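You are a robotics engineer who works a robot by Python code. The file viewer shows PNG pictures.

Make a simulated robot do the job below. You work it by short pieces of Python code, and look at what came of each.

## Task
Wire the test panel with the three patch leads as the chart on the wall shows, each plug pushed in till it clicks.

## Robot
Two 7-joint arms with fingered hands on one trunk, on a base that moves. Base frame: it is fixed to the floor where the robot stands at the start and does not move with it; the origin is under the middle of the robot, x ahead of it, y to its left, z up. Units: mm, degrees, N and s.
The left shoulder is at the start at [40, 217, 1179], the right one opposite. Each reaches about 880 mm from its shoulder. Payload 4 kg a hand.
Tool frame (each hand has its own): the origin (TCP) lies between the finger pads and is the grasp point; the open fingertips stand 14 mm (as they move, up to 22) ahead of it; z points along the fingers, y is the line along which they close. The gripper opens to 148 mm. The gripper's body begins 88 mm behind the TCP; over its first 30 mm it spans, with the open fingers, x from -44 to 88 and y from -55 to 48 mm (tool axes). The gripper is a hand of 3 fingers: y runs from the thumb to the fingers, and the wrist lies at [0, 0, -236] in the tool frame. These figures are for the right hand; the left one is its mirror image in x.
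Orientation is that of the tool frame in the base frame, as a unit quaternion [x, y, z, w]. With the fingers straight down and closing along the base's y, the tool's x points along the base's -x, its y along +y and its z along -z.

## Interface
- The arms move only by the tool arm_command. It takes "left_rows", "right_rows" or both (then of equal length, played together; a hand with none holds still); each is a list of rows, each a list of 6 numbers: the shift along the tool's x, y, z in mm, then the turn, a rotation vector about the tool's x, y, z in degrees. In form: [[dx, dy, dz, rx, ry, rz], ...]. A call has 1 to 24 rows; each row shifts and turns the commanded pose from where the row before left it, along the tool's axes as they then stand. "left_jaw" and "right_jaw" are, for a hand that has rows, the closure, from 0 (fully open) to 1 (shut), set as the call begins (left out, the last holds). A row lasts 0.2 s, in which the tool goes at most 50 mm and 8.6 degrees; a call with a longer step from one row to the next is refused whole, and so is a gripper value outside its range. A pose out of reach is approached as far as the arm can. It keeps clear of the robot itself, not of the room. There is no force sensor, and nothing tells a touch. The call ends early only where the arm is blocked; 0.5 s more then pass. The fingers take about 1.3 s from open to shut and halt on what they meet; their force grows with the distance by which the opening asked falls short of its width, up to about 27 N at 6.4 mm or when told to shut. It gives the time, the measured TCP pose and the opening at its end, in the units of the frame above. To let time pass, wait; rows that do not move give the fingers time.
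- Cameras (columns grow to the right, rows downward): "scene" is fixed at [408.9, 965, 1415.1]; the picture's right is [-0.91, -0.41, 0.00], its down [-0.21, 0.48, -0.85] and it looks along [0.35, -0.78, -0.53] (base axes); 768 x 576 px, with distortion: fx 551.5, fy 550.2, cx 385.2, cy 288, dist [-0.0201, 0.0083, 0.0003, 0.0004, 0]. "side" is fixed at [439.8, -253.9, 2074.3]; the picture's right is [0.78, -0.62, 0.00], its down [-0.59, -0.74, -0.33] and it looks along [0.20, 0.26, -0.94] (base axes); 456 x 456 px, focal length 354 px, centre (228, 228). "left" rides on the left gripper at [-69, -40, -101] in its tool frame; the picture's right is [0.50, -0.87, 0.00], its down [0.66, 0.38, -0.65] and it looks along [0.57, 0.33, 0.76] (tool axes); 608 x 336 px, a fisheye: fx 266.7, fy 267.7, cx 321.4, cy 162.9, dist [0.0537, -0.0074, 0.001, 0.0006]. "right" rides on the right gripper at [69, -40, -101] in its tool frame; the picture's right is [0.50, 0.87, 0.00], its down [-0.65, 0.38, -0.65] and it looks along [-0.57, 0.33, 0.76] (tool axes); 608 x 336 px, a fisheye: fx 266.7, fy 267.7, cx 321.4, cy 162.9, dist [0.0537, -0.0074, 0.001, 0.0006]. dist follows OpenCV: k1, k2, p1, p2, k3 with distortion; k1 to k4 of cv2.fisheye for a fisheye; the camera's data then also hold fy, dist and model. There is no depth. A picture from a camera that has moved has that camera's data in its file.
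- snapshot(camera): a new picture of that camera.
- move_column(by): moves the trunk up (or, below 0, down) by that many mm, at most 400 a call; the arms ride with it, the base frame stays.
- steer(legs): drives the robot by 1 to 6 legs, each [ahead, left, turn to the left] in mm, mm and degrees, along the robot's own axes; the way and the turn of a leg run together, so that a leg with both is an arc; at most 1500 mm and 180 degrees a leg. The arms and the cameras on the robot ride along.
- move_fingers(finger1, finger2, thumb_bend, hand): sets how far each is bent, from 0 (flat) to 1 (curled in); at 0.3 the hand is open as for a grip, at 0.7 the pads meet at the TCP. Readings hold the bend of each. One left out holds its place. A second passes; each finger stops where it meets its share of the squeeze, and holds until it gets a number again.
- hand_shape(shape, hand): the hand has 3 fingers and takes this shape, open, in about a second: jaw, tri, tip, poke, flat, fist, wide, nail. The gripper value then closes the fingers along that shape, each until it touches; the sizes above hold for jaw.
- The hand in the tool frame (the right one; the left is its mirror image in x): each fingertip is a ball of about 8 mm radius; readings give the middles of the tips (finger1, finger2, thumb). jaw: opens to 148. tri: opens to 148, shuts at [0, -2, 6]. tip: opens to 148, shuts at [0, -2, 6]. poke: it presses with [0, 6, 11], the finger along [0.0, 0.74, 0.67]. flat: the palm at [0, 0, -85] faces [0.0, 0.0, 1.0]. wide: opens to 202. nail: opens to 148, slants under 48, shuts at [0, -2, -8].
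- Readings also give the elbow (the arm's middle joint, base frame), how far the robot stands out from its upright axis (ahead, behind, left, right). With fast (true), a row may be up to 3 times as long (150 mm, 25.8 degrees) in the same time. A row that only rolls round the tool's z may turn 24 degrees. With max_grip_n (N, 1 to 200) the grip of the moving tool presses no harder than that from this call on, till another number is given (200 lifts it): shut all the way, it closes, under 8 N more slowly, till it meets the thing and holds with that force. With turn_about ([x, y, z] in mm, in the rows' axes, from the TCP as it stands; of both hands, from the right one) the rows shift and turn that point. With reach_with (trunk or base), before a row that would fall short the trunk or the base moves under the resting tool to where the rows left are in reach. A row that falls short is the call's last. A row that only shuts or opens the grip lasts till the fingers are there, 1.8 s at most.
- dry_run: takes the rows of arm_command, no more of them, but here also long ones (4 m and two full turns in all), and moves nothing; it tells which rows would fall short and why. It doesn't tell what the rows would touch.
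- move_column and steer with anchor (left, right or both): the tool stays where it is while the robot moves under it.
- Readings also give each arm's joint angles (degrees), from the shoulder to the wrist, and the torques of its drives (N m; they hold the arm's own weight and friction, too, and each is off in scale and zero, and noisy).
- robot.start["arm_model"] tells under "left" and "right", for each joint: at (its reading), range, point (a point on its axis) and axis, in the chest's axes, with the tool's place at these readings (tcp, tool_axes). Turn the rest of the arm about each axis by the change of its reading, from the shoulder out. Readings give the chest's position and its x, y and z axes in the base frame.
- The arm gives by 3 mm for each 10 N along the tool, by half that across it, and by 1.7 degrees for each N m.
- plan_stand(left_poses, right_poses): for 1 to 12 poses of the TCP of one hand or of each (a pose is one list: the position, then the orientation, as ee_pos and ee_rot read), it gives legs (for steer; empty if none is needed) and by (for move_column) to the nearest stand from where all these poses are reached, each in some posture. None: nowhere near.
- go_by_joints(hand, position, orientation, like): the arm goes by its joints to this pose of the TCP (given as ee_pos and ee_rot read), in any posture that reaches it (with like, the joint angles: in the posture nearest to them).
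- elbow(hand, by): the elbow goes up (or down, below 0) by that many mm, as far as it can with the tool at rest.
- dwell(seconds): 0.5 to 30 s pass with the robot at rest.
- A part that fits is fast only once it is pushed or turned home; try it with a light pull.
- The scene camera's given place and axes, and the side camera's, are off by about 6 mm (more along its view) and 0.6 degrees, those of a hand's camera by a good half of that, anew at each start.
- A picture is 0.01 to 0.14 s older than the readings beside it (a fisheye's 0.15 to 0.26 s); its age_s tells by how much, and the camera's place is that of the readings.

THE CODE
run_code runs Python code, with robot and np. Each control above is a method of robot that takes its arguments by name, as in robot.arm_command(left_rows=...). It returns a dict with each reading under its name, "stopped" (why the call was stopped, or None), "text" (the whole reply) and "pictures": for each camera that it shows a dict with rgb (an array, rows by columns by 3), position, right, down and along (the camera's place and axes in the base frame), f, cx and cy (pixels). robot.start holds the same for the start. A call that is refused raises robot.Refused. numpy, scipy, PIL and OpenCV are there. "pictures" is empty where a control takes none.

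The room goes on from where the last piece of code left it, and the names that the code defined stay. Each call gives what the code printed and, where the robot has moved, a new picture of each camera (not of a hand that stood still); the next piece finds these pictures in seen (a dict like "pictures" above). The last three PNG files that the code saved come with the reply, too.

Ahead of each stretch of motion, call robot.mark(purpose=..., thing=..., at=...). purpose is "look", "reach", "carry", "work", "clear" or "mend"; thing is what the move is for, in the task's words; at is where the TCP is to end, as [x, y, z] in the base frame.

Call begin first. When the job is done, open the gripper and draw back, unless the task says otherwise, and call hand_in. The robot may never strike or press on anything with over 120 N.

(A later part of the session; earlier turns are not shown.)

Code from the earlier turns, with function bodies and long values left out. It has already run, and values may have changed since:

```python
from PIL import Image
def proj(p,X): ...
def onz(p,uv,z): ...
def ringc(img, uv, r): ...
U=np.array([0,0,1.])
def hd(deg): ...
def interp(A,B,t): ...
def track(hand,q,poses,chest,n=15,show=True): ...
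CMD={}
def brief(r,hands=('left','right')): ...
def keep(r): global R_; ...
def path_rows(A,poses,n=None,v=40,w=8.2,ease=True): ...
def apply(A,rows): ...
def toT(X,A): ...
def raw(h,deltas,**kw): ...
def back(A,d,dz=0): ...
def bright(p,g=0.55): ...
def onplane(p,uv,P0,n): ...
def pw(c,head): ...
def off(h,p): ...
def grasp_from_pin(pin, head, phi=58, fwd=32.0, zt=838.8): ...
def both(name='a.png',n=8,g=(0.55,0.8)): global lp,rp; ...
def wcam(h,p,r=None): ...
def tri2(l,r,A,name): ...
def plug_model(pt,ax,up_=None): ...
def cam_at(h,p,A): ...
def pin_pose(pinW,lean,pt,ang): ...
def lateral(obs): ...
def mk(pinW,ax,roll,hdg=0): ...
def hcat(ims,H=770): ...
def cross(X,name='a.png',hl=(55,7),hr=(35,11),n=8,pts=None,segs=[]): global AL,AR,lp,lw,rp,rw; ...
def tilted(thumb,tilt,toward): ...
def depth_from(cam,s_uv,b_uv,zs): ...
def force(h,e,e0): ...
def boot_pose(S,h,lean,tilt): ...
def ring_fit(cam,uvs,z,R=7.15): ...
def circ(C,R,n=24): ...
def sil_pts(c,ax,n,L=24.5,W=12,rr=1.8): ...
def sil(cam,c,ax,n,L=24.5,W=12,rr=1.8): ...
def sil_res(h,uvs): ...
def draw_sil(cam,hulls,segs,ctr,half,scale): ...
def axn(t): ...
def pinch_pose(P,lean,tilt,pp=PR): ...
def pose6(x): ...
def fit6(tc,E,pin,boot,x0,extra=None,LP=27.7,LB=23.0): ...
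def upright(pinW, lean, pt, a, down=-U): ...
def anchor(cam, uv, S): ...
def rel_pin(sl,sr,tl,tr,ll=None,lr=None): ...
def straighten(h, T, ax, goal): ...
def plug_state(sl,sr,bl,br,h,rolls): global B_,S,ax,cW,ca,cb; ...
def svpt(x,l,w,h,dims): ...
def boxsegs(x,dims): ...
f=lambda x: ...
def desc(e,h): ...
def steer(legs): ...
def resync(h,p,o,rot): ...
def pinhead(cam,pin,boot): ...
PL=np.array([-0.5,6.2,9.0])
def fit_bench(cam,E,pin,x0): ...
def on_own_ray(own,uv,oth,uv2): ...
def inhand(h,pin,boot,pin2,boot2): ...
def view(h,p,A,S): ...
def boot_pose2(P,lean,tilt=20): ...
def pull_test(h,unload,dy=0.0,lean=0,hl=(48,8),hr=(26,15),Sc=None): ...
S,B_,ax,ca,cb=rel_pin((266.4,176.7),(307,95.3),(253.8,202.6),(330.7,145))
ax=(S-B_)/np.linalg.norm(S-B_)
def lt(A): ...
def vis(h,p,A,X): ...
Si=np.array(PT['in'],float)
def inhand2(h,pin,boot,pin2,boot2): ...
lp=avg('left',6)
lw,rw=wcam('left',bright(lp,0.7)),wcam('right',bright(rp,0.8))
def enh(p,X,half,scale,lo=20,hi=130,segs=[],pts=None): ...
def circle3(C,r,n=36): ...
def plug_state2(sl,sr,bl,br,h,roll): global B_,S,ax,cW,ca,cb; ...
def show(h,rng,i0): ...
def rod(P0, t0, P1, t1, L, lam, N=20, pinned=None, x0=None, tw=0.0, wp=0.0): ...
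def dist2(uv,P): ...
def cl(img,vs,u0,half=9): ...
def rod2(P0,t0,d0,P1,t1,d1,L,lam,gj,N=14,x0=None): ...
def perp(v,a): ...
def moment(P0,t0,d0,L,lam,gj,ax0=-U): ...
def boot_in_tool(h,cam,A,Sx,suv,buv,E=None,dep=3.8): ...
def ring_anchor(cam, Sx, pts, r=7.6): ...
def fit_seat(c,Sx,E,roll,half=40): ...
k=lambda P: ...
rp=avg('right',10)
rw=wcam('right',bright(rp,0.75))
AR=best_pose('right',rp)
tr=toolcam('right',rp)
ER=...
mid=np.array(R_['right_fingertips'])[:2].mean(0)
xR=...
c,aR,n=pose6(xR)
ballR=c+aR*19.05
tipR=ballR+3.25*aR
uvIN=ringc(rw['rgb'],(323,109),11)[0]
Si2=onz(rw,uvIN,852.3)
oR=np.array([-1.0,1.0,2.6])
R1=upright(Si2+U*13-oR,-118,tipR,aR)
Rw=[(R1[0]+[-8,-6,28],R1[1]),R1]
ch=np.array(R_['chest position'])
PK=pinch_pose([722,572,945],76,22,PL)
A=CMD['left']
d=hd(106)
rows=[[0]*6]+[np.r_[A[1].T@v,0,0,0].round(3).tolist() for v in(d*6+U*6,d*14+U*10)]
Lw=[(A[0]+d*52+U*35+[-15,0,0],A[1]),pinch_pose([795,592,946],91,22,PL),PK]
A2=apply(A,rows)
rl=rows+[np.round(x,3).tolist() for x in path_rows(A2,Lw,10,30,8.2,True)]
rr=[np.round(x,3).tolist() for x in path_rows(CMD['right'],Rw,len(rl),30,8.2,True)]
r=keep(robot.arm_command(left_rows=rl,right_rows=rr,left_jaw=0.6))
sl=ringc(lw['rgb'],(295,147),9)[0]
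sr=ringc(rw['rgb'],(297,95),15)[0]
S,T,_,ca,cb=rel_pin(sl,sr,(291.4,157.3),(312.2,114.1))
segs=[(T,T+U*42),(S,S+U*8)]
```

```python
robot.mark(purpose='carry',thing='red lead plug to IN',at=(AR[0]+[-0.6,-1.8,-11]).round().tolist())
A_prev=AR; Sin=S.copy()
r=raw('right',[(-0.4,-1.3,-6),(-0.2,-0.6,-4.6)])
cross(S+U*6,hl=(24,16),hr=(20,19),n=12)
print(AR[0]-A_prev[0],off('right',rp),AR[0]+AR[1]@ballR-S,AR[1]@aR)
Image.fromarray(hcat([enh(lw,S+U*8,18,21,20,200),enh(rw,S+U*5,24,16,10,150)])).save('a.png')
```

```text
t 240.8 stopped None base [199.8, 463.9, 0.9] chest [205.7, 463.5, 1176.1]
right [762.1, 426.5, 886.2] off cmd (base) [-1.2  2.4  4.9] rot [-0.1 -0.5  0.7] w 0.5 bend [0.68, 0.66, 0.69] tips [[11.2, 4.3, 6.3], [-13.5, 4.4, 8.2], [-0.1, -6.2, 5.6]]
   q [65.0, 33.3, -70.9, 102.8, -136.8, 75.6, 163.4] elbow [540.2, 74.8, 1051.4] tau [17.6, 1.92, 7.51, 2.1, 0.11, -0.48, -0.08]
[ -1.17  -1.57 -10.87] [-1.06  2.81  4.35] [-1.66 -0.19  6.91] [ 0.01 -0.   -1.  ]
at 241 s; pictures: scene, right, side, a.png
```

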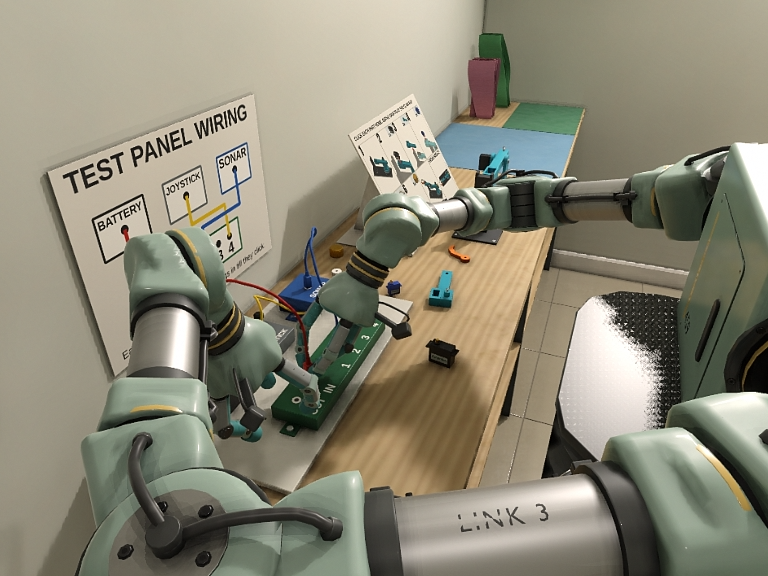

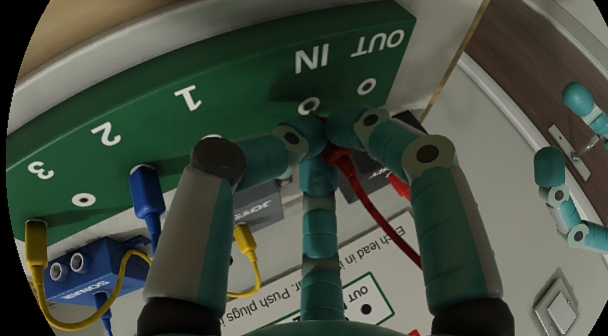

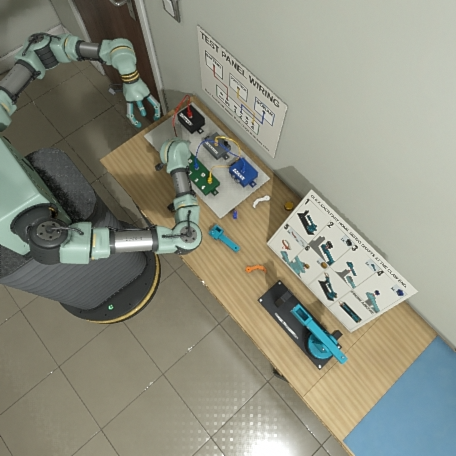

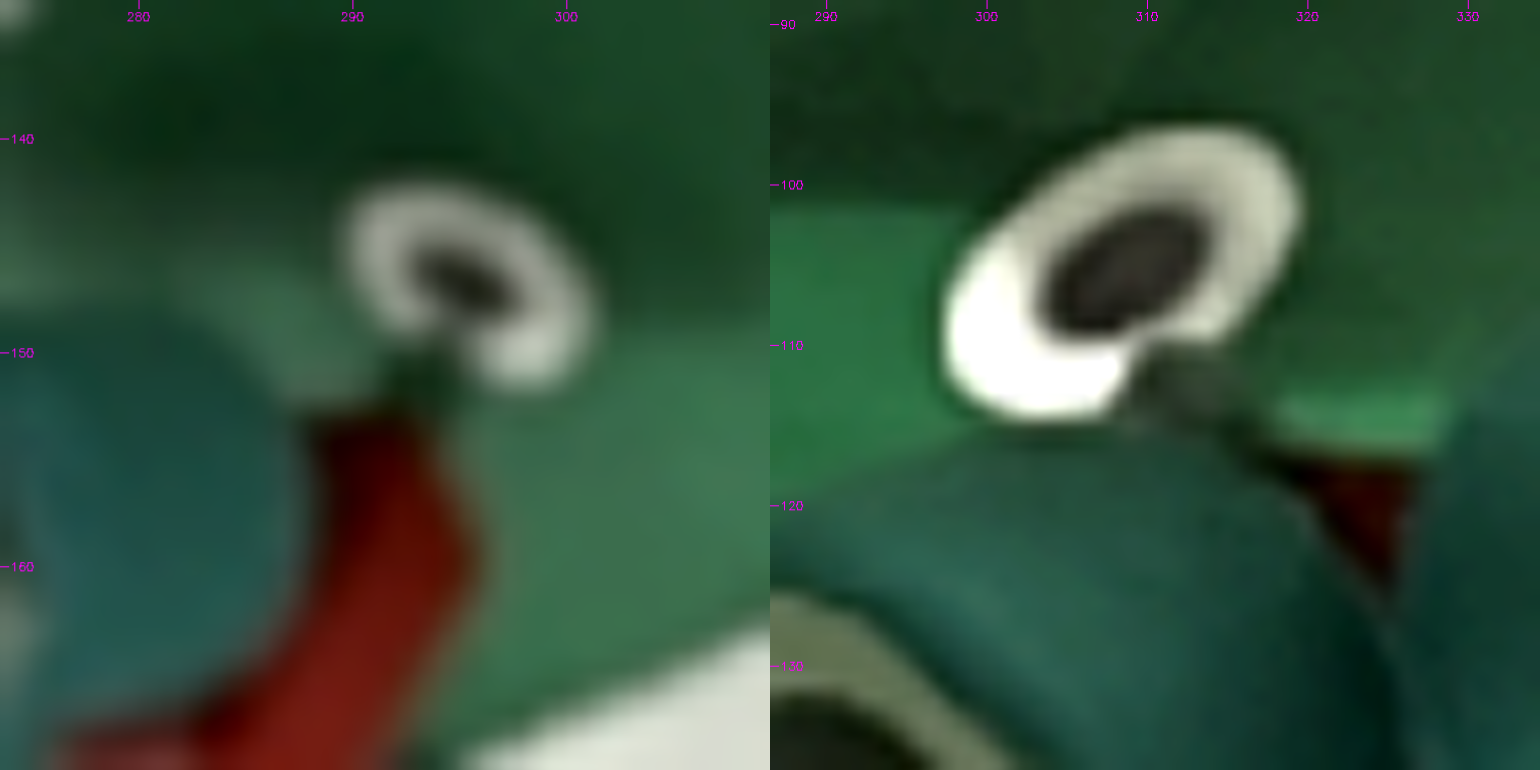

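```python
S,T,_,ca,cb=rel_pin((295.4,147.0),(308.4,105.6),(293.55,151.3),(312.3,114.2))
e=T-S; freeR=np.array(R_['right_joint torques']); A_prev=AR
assert np.hypot(e[0],e[1])<1.6
robot.mark(purpose='work',thing='red lead plug into IN',at=(AR[0]+[-e[0],-e[1],-9]).round().tolist())
r=raw('right',[(-e[0],-e[1],-1.5),(0,0,-3),(0,0,-3.5),(0,0,-3.5)])
print('F',force('right',r,freeR))
cross(S+U*6,hl=(24,16),hr=(20,19),n=10)
print(AR[0]-A_prev[0],off('right',rp),proj(lw,S),proj(rw,S))
Image.fromarray(hcat([enh(lw,S+U*22,28,14,20,200),enh(rw,S+U*24,50,8,10,150)])).save('a.png')
```

```text
socket [768.9 435.6 852.7] [[-0.0, -0.3], [0.0, 0.5]] tip-socket [ 0.69 -0.51  6.08] [[0.0, 0.04], [-0.0, -0.09]]
t 242.2 stopped None base [199.8, 463.8, 0.9] chest [204.1, 463.5, 1175.0]
right [761.5, 425.8, 878.1] off cmd (base) [-1.1  1.2  8.3] rot [-0.  -0.6  0.6] w 2.5 bend [0.68, 0.66, 0.7] tips [[11.5, 4.1, 7.6], [-12.5, 5.2, 7.1], [0.4, -10.3, 7.6]]
   q [63.7, 33.3, -70.8, 102.5, -137.4, 74.5, 163.2] elbow [537.0, 75.8, 1045.0] tau [14.53, 1.51, 4.87, 1.08, 0.05, 0.16, -0.11]
F [-1.31 -1.32  7.05]
[-1.19 -0.83 -8.59] [-1.56  1.47  7.27] [[295.6  146.66]] [[316.29 117.6 ]]
at 242 s; pictures: scene, right, side, a.png
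```

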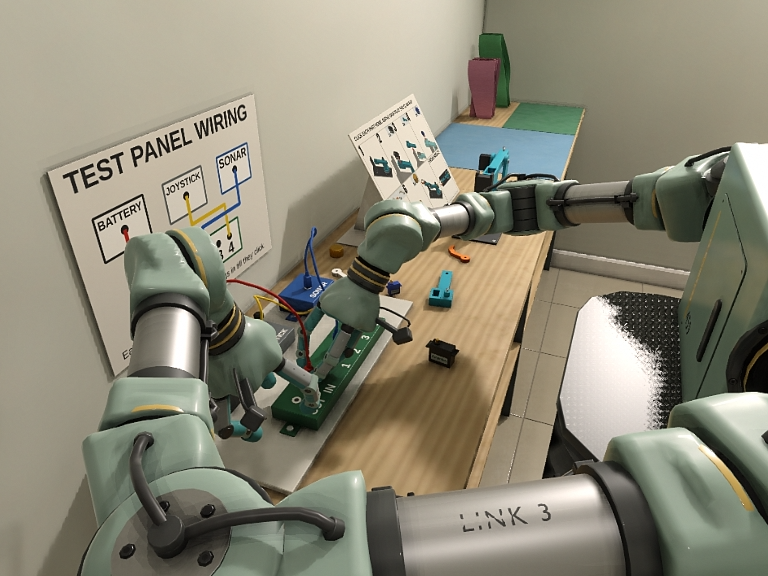

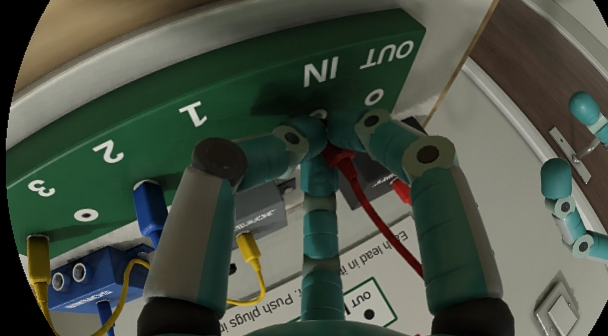

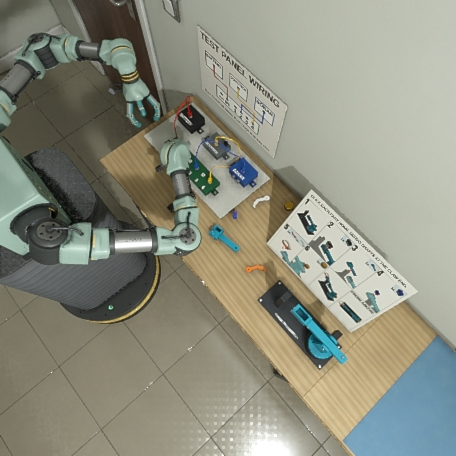

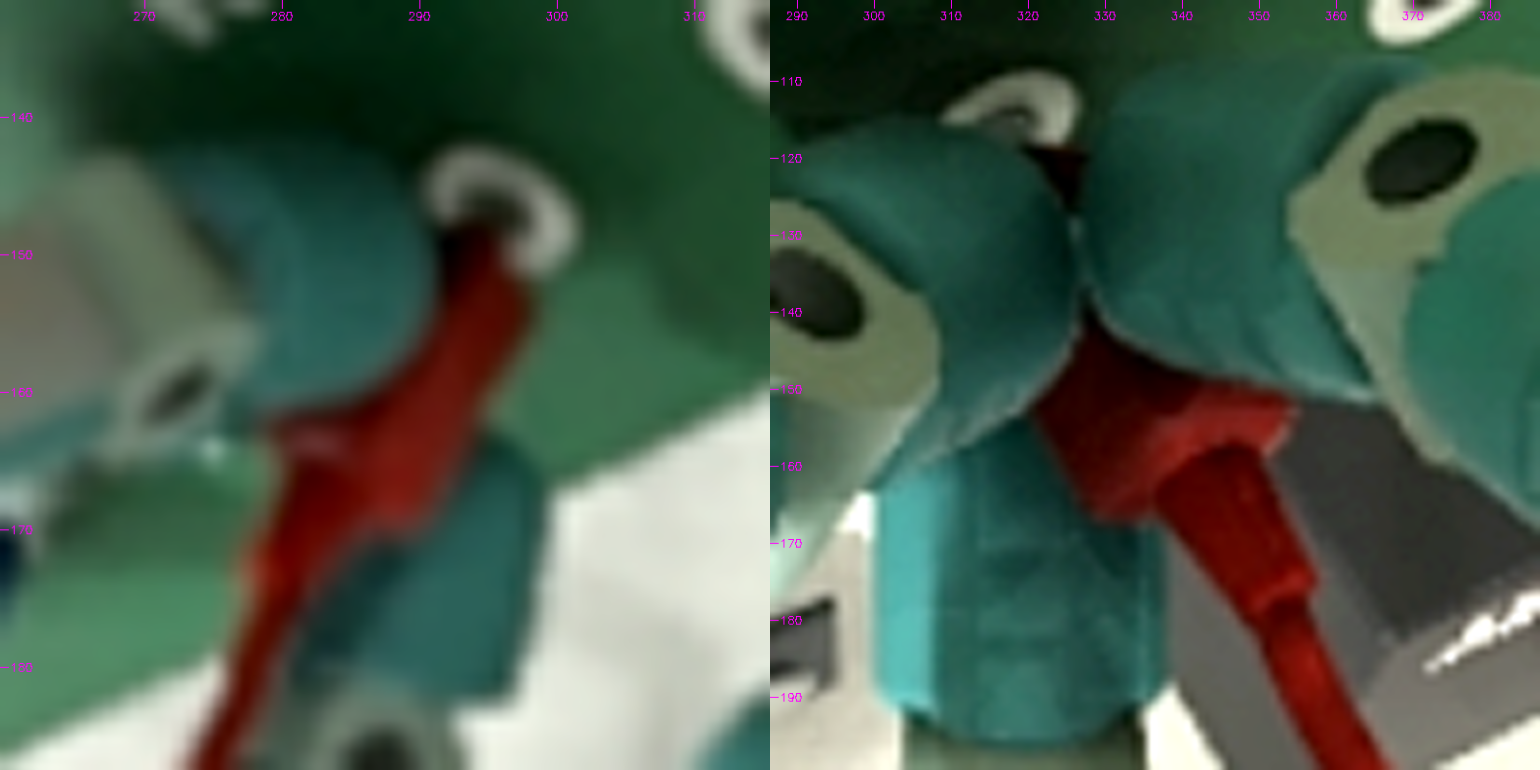

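```python
plug_state2((296.0,146.9),(315.5,117.9),(279.5,173.9),(353.3,177.2),'right',-122)
```

```text
socket [769.5 435.4 852.4] [[-0.0, -0.1], [0.0, 0.1]] tip-socket [-2.13 -0.94 41.63] [[-0.01, 0.07], [-0.01, -0.15]]
depth 3.6 axis [ 0.05  0.02 -1.  ] slant 3.2
-122 f1 s -2.2 n 4.2 side 13.1 height 20.2
-122 f2 s -3.8 n 2.4 side -10.8 height 22.7
-122 th s 5.3 n 15.8 side 1.3 height 12.6
at 242 s; pictures: a.png
```

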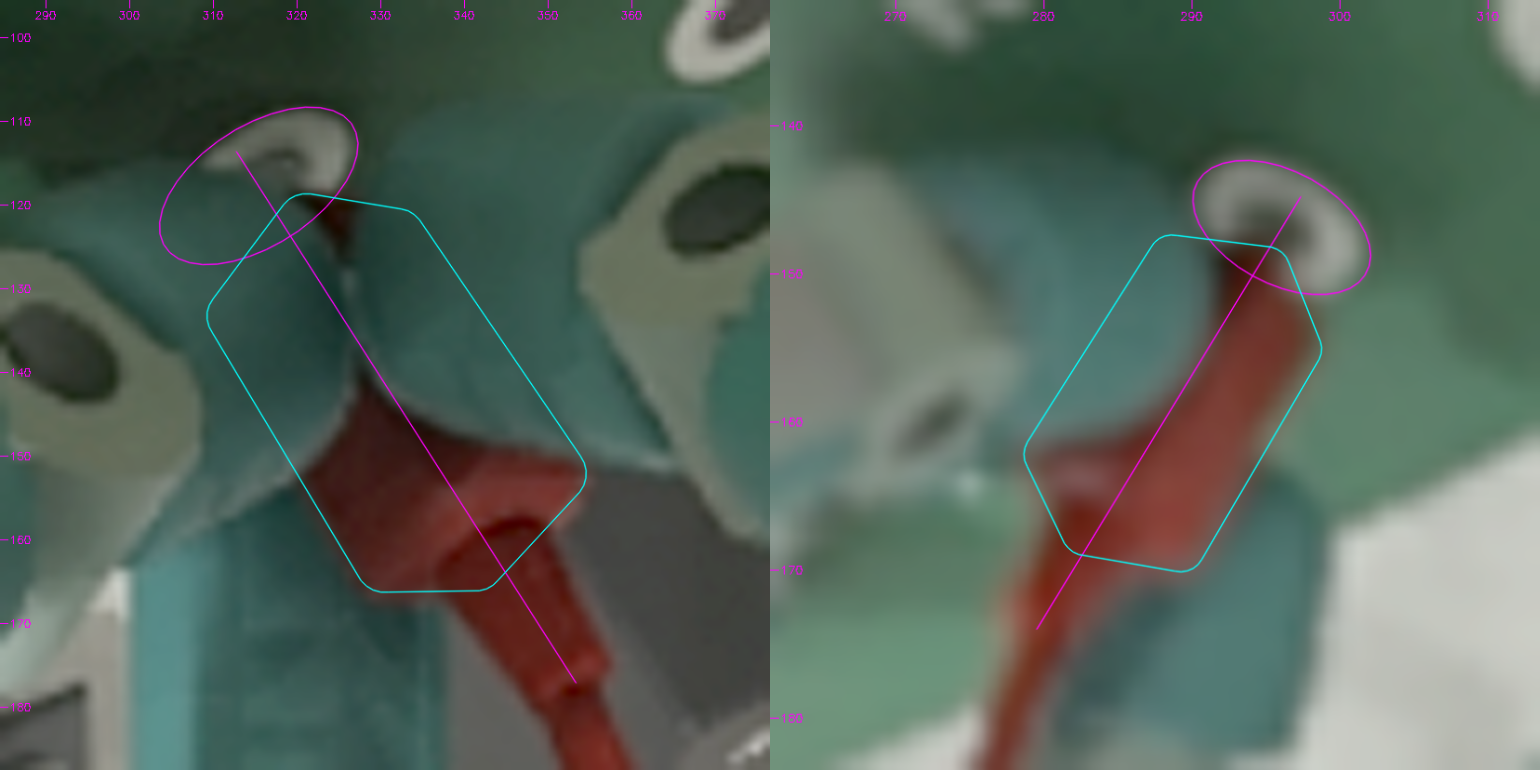

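```python
A_prev=AR
r=raw('right',[(0.8,0.5,-2),(0.3,0.2,-2)])
print('F',force('right',r,freeR))
cross(S+U*6,hl=(24,16),hr=(20,19),n=10)
print(AR[0]-A_prev[0],off('right',rp),proj(lw,S),proj(rw,S))
Image.fromarray(hcat([enh(lw,S+U*22,28,14,20,200),enh(rw,S+U*24,50,8,10,150)])).save('a.png')
```

```text
t 242.9 stopped None base [199.8, 463.9, 0.9] chest [203.7, 463.5, 1175.0]
right [763.0, 427.8, 876.2] off cmd (base) [-0.7  2.5 10.4] rot [ 0.1 -0.7  0.8] w 1.8 bend [0.68, 0.66, 0.7] tips [[11.5, 4.1, 7.6], [-13.4, 6.3, 6.5], [0.3, -8.6, 6.2]]
   q [63.5, 33.1, -70.8, 102.0, -137.4, 74.2, 163.0] elbow [535.8, 77.2, 1040.6] tau [13.05, 1.63, 4.08, 0.54, 0.02, 0.21, -0.12]
F [-2.41 -2.13  9.92]
[ 2.31  0.62 -1.96] [-0.36  1.38  9.31] [[296.35 146.63]] [[316.5  118.15]]
at 243 s; pictures: scene, side, a.png
```

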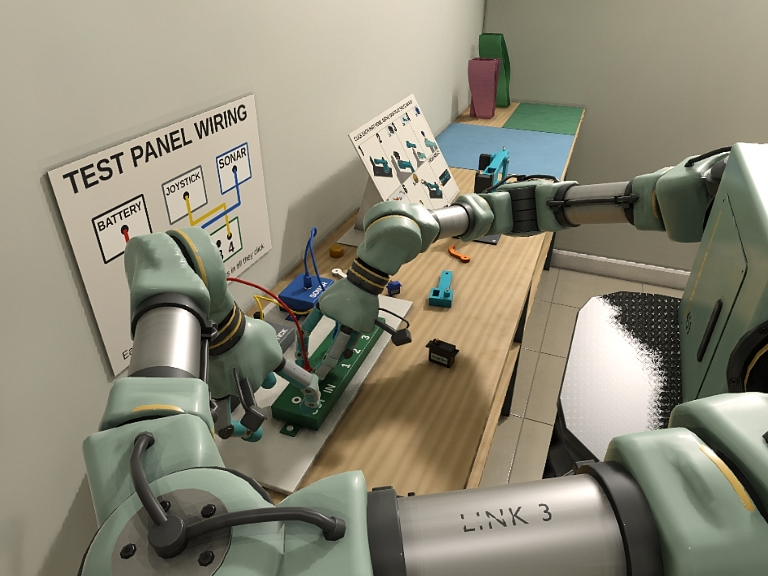

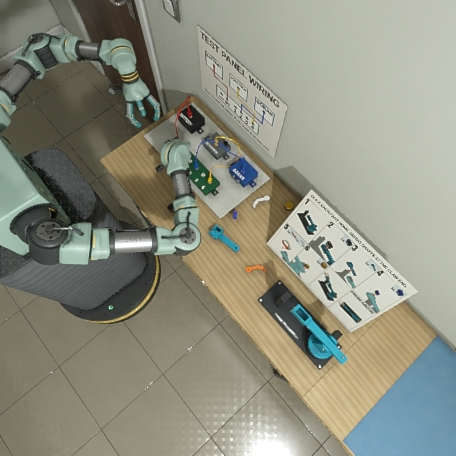

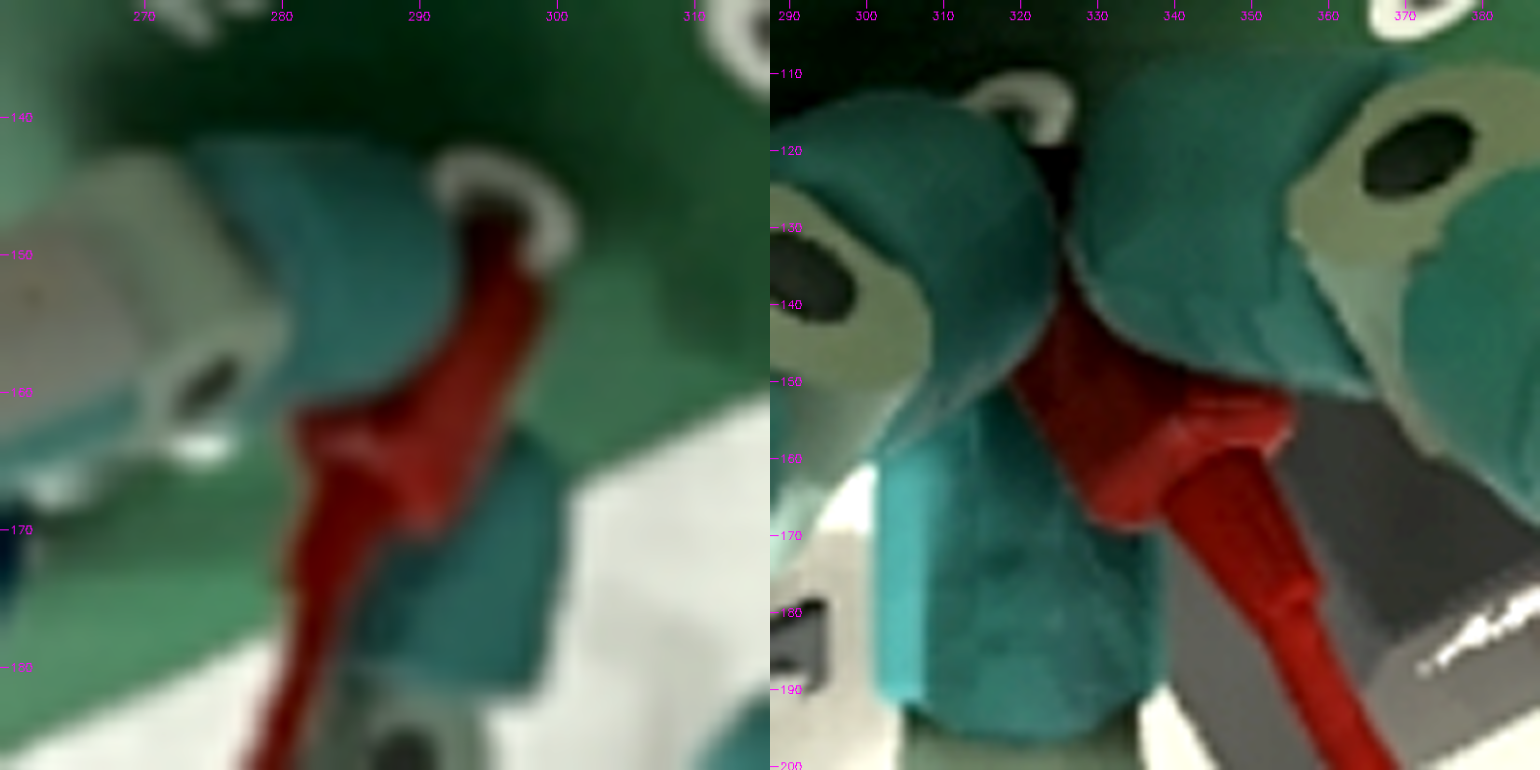

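```python
plug_state2((296.0,146.9),(315.8,119.1),(282.4,174.0),(355.4,179.3),'right',-118)
robot.mark(purpose='reach',thing='red lead plug in IN, by its boot',at=(S+[-3,-6,44]).round().tolist())
r=raw('right',[(-0.3,-0.2,3),(-0.2,-0.2,2.5)])
print('F',force('right',r,freeR))
r=keep(robot.move_fingers(finger1=0.63,finger2=0.63,hand='right')); brief(r,['right'])
cross(S+U*6,hl=(24,16),hr=(20,19),n=10)
print(off('right',rp),proj(lw,S),proj(rw,S))
Image.fromarray(hcat([enh(lw,S+U*22,28,14,20,200),enh(rw,S+U*24,50,8,10,150)])).save('a.png')
```

```text
socket [769.6 434.8 852.7] [[0.0, 0.1], [0.0, -0.2]] tip-socket [ 0.23  0.79 40.6 ] [[-0.02, 0.1], [-0.01, -0.23]]
depth 4.7 axis [-0.01 -0.02 -1.  ] slant 1.2
-118 f1 s -0.3 n 2.4 side 12.7 height 17.9
-118 f2 s -3.9 n 1.9 side -12.1 height 21.5
-118 th s 5.5 n 13.8 side 1.4 height 12.4
t 243.6 stopped None base [199.8, 463.9, 0.9] chest [205.3, 463.8, 1175.5]
right [763.0, 427.7, 876.6] off cmd (base) [-0.2  2.8  5.3] rot [-0.1 -0.4  0.7] w 1.9 bend [0.68, 0.66, 0.7] tips [[11.5, 4.1, 7.6], [-12.8, 5.3, 6.4], [0.3, -8.6, 6.2]]
   q [63.7, 33.1, -70.8, 102.1, -137.3, 74.6, 163.0] elbow [540.5, 75.4, 1045.0] tau [17.2, 2.66, 6.04, 2.44, -0.02, -0.13, -0.14]
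F [0.69 0.97 1.47]
t 244.5 stopped None base [199.8, 463.9, 0.9] chest [205.6, 463.8, 1175.6]
right [763.3, 427.3, 876.5] off cmd (base) [0.1 2.4 5.2] rot [-0.2 -0.3  0.6] w 10.7 bend [0.63, 0.63, 0.69] tips [[18.2, 10.2, 6.2], [-19.0, 9.9, 6.8], [-0.1, -7.6, 5.3]]
   q [63.8, 33.1, -70.9, 102.2, -137.4, 74.7, 163.1] elbow [540.5, 75.4, 1045.0] tau [17.56, 1.0, 7.65, 2.76, 0.04, -0.37, -0.14]
[0.03 1.91 4.49] [[294.95 146.85]] [[315.22 118.38]]
at 245 s; pictures: scene, right, side, a.png
```

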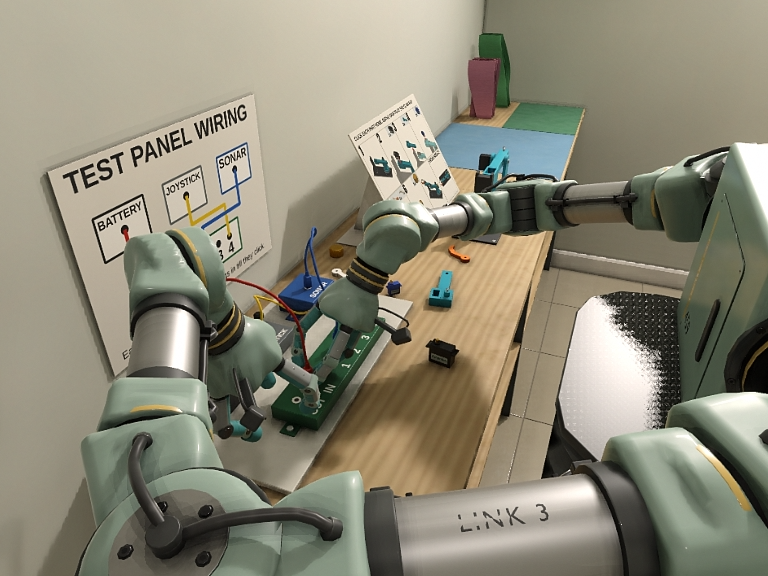

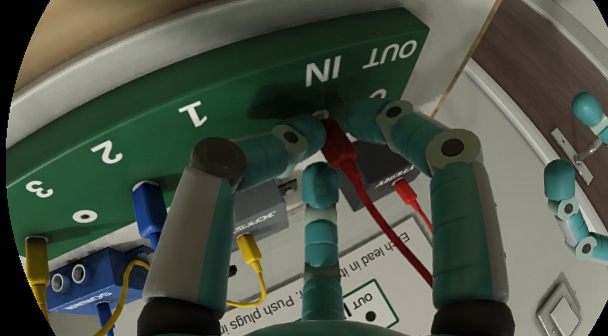

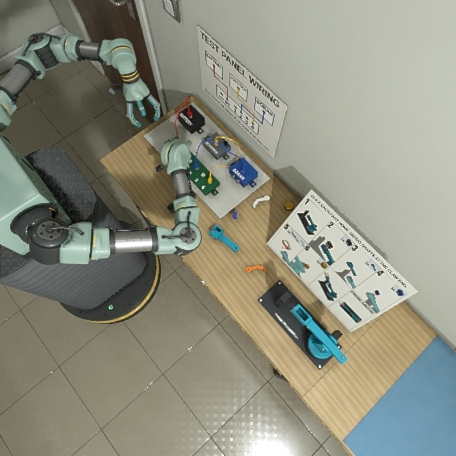

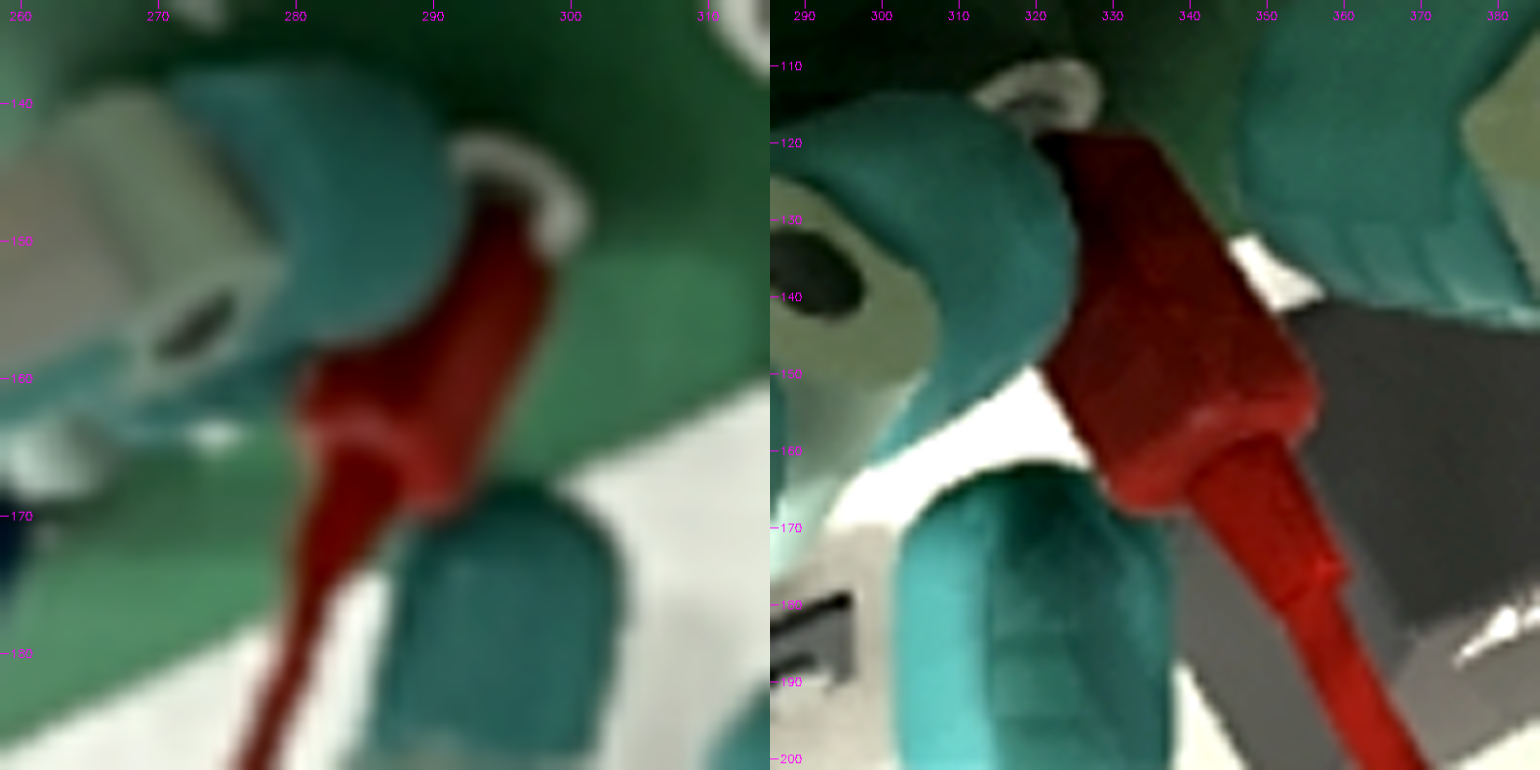

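```python
plug_state2((295.8,146.7),(317.2,118.5),(281.9,174.1),(356.4,178.1),'right',-114)
sh=cb['position']-rw['position']; print('sh',sh); Sin=S.copy()
Pb=B_+ax*2.0-sh
o=off('right',rp)*[1,0.8,0.8]
Bp=boot_pose2(Pb-o,-115,21); print(Bp[0]-CMD['right'][0])
m1=interp(CMD['right'],Bp,0.3); m1=(m1[0]+[0,0,3],m1[1])
rows=[np.round(x,3).tolist() for x in path_rows(CMD['right'],[m1],1,30,8.2,False)]
rows+=[np.round(x,3).tolist() for x in path_rows(apply(CMD['right'],rows),[Bp],3,30,8.2,True)]
print(len(rows),robot.dry_run(right_rows=rows)['text'][:30])
r=keep(robot.arm_command(right_rows=rows,right_jaw=0.81)); CMD['right']=apply(CMD['right'],rows); brief(r,['right'])
freeR=np.array(R_['right_joint torques'])
cross(Sin+U*6,hl=(24,16),hr=(20,19),n=10)
print(off('right',rp),proj(lw,Sin),proj(rw,Sin))
Image.fromarray(hcat([enh(lw,Sin+U*22,28,14,20,200),enh(rw,Sin+U*24,50,8,10,150)])).save('a.png')
```

```text
socket [770.  436.  852.7] [[0.0, 0.1], [0.0, -0.2]] tip-socket [ 0.16  0.64 40.81] [[0.01, -0.04], [0.01, 0.1]]
depth 4.5 axis [-0.   -0.02 -1.  ] slant 0.9
-114 f1 s -4.9 n -2.1 side 19.4 height 22.7
-114 f2 s -6.3 n 1.4 side -17.6 height 24.2
-114 th s 3.7 n 14.6 side 2.1 height 14.3
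sh [-0.07  0.03 -0.08]
[ 4.19  4.33 21.54]
4 every row is in reach
right fi
t 245.7 stopped None base [199.8, 463.9, 0.9] chest [206.2, 464.0, 1175.1]
right [766.6, 432.1, 897.7] off cmd (base) [-0.8  2.9  4.8] rot [ 0.1 -0.3  0.5] w 25.9 bend [0.62, 0.62, 0.63] tips [[18.9, 10.7, 5.0], [-19.8, 10.3, 6.6], [0.0, -22.5, 6.1]]
   q [75.5, 26.1, -77.3, 91.5, -129.1, 89.1, 152.1] elbow [577.1, 118.2, 1100.3] tau [19.57, 0.6, 7.08, 1.26, 0.15, -0.13, -0.08]
[-0.97  3.18  4.98] [[296.09 147.09]] [[304.79  98.92]]
at 246 s; pictures: scene, right, side, a.png
```

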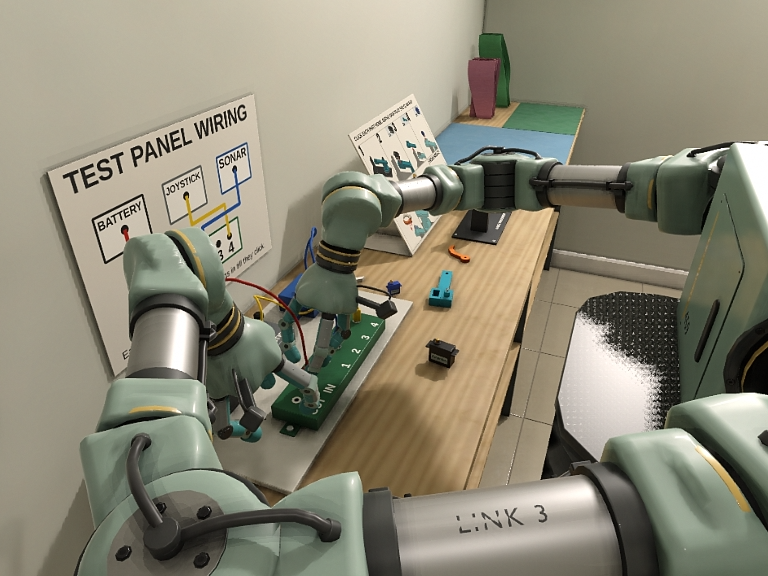

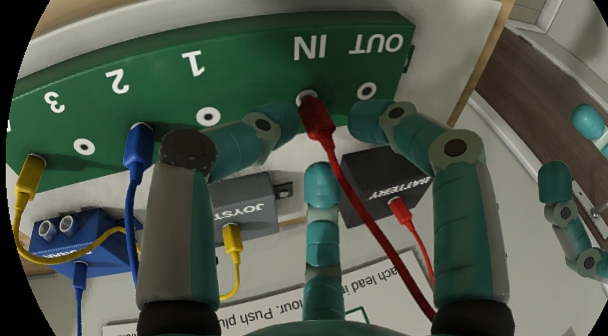

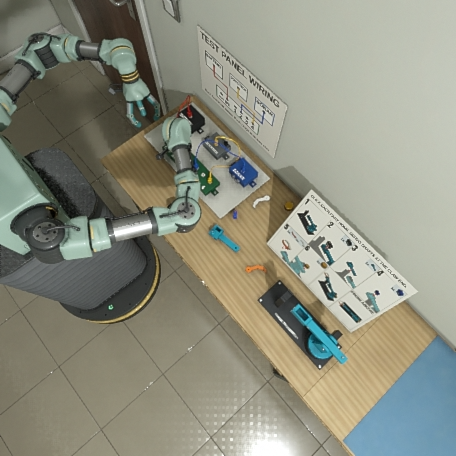

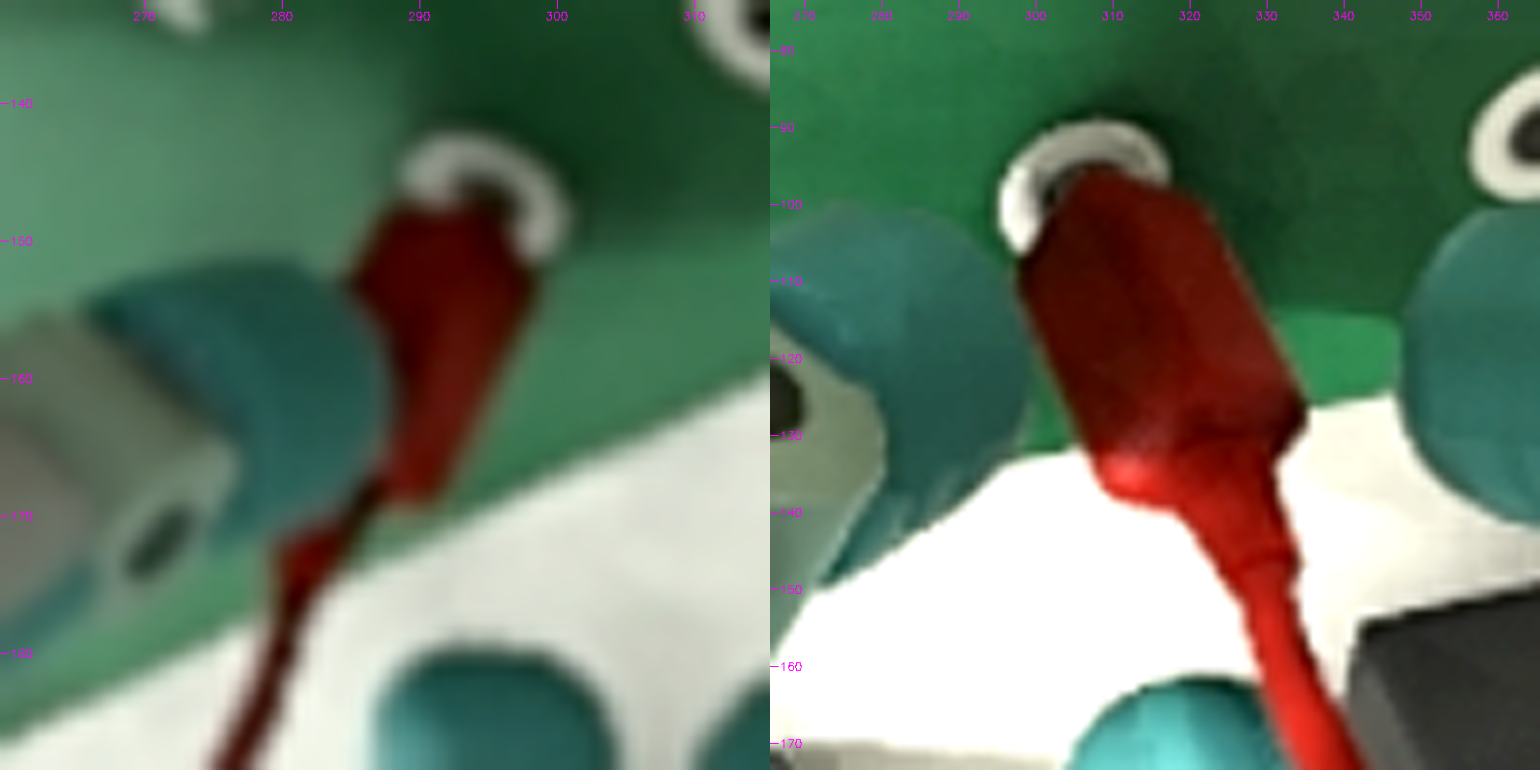

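```python
S,B_,_,ca,cb=rel_pin((294.8,147.0),(306.3,98.4),(281.9,174.0),(329.9,147.8))
sh=cb['position']-rw['position']; bt=toT(B_-sh,AR)[0]; print('boot in tool',bt.round(1),sh.round(1))
boot_in_tool('right',rw,AR,Sin,(306.3,98.4),(329.9,147.8),None,4.5)
```

```text
socket [768.4 436.4 854.3] [[0.0, 0.1], [0.0, -0.1]] tip-socket [ 1.19  1.04 39.92] [[0.05, 0.37], [0.01, -0.78]]
boot in tool [-0.8  4.2  5.5] [-0.1  0.  -0.1]
boot-S [ 1.4  0.9 40.8] in tool [-1.8  4.8  6.4] sh [ 0.3 -0.9 -0.1]
at 246 s; pictures: none, as the robot has not moved
```

```python
r=keep(robot.move_fingers(finger1=0.70,finger2=0.70,hand='right')); brief(r,['right']); print('F',force('right',r,freeR))
t=np.array(r['right_fingertips'])[:2]
assert abs(t[0,0]-t[1,0])<20 and abs(t[:,0].mean())<2.5
robot.mark(purpose='work',thing='red lead plug into IN',at=(AR[0]+[0,0,-8]).round().tolist())
r=raw('right',[(0.2,-0.4,-3),(0.2,-0.4,-4),(0,-0.3,-5),(0,0,-5),(0,0,-4.5)])
print('F',force('right',r,freeR))
cross(Sin+U*6,hl=(24,16),hr=(20,19),n=10)
print(off('right',rp),proj(lw,Sin),proj(rw,Sin),'tips over socket',(np.array(R_['right_fingertips'])@AR[1].T+AR[0]-Sin).round(1))
Image.fromarray(hcat([enh(lw,Sin+U*18,24,16,20,200),enh(rw,Sin+U*18,44,9,10,150)])).save('a.png')
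```

```text
t 247.2 stopped None base [199.8, 463.9, 0.9] chest [205.9, 463.7, 1175.1]
right [766.5, 431.9, 897.6] off cmd (base) [-0.9  2.7  4.7] rot [ 0.3 -0.3  0.5] w 11.1 bend [0.7, 0.69, 0.63] tips [[7.8, 3.1, 5.8], [-8.7, 3.3, 6.0], [0.0, -22.5, 6.1]]
   q [75.4, 26.1, -77.3, 91.5, -129.1, 89.1, 152.2] elbow [577.1, 118.2, 1100.3] tau [18.99, 0.59, 7.59, 0.88, -0.09, -0.23, -0.07]
F [-1.09 -0.24  0.5 ]
t 248.8 stopped None base [199.8, 463.9, 0.9] chest [203.0, 465.2, 1176.0]
right [769.0, 432.0, 889.9] off cmd (base) [ 1.2  3.9 18.5] rot [ 1.  -1.4  0.6] w 13.8 bend [0.68, 0.69, 0.63] tips [[9.5, 6.1, 6.7], [-7.3, 5.9, 8.6], [0.0, -22.5, 6.1]]
   q [74.0, 26.2, -76.9, 90.7, -129.6, 87.2, 151.7] elbow [573.3, 116.2, 1089.2] tau [7.13, 2.89, -1.64, -1.24, -0.21, 1.57, -0.1]
F [-0.83  1.44 23.11]
[ 1.48  4.23 17.97] [[297.33 148.14]] [[308.48 102.78]] tips over socket [[ -5.9   7.7  32.6]
 [  9.7   1.2  31. ]
 [ -8.1 -20.6  22.3]]
at 249 s; pictures: scene, right, side, a.png
```

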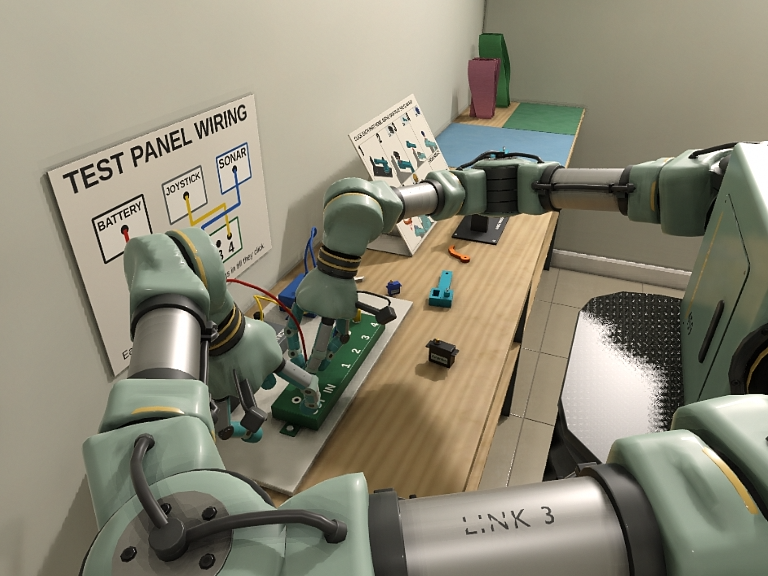

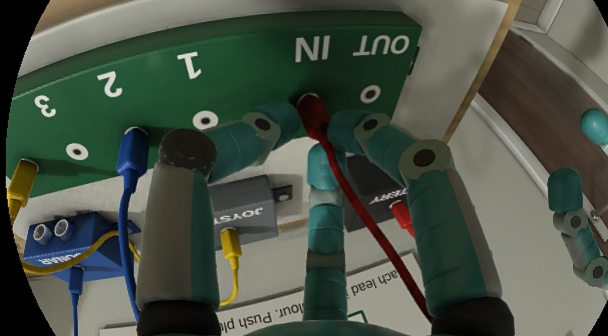

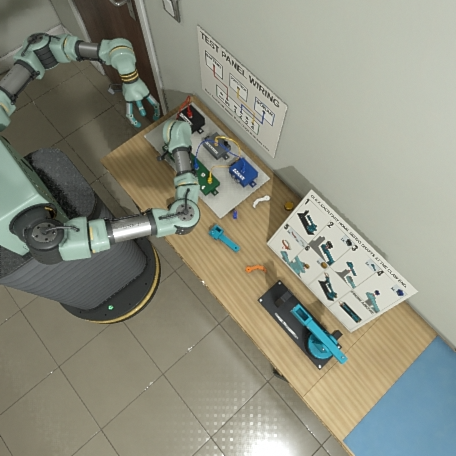

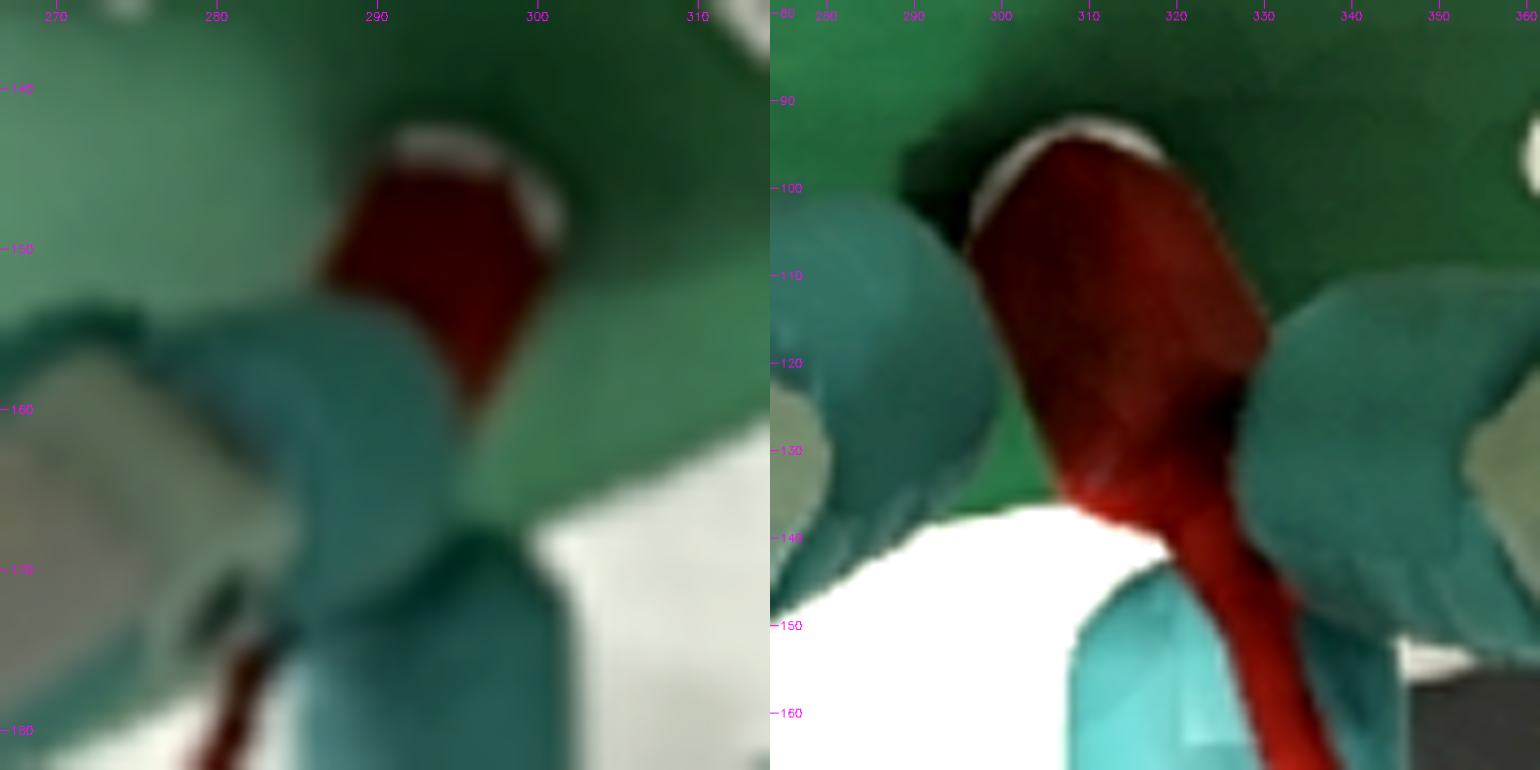

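```python
k=lambda P:(np.array(P)-[770,0])/8.75+[273.5,78.5]
c=ring_anchor(rw,Sin,k([(972,215),(990,180),(1020,145),(1055,124),(1090,117),(1130,124),(1165,150)]))
E=k([(975,235),(1010,188),(1050,147),(1075,136),(1110,143),(1160,165),(1192,188),(1230,260),(1268,330),(971,265),(1000,345),(1035,430),(1065,498),(1100,522),(1150,536)])
Image.fromarray(fit_seat(c,Sin,E,-112)).save('b.png')
robot.mark(purpose='work',thing='red lead plug in IN, light pull',at=(AR[0]+[0,-1,-10]).round().tolist())
raw('right',[(0,0,6.2),(0,0,6.0)])
d=hd(-115)*0.4
r=raw('right',[(0,0,0),d+(0,0,-6),d+(0,0,-6)],right_jaw=0.83); fr=r['right_joint torques']
cross(Sin+U*6,n=10)
print(off('right',rp),'tips over socket',(np.array(R_['right_fingertips'])@AR[1].T+AR[0]-Sin).round(1),'plug in tool',toT(Sin+U*18,AR))
Image.fromarray(hcat([enh(lw,Sin+U*18,24,16,20,200),enh(rw,Sin+U*18,44,9,10,150)])).save('a.png')
```

```text
ring px [308.7 103. ] rms 0.44
boot offset [2.9 0.7] gap -0.7 roll -121 rms 0.21
t 249.7 stopped None base [199.9, 463.9, 0.9] chest [205.8, 466.0, 1175.6]
right [768.3, 433.2, 892.3] off cmd (base) [0.5 5.1 8.8] rot [ 0.2 -0.5  0.7] w 9.5 bend [0.7, 0.7, 0.63] tips [[7.1, 1.8, 6.2], [-9.4, 0.8, 6.0], [0.0, -22.5, 6.1]]
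   q [74.7, 25.9, -77.3, 90.7, -129.3, 88.5, 151.7] elbow [577.3, 119.3, 1096.6] tau [15.72, 4.37, 3.26, 0.76, -0.02, 1.36, -0.02]
t 251.1 stopped None base [199.8, 463.8, 0.9] chest [205.9, 464.9, 1176.0]
right [766.6, 429.7, 876.0] off cmd (base) [-0.9  2.3  4.5] rot [-0.1 -0.   0.7] w 24.9 bend [0.63, 0.63, 0.64] tips [[18.3, 10.9, 6.3], [-18.2, 11.2, 5.8], [0.4, -21.7, 5.7]]
   q [73.4, 25.9, -77.7, 90.2, -129.9, 87.6, 151.5] elbow [571.7, 118.6, 1084.5] tau [19.08, 0.25, 7.14, 1.71, 0.1, -0.16, -0.1]
[-1.23  2.18  4.24] tips over socket [[-15.2  12.4  21. ]
 [ 18.1  -2.5  21.6]
 [-11.6 -22.9  10. ]] plug in tool [[-0.71  5.11  7.35]]
at 251 s; pictures: scene, right, side, b.png, a.png
```

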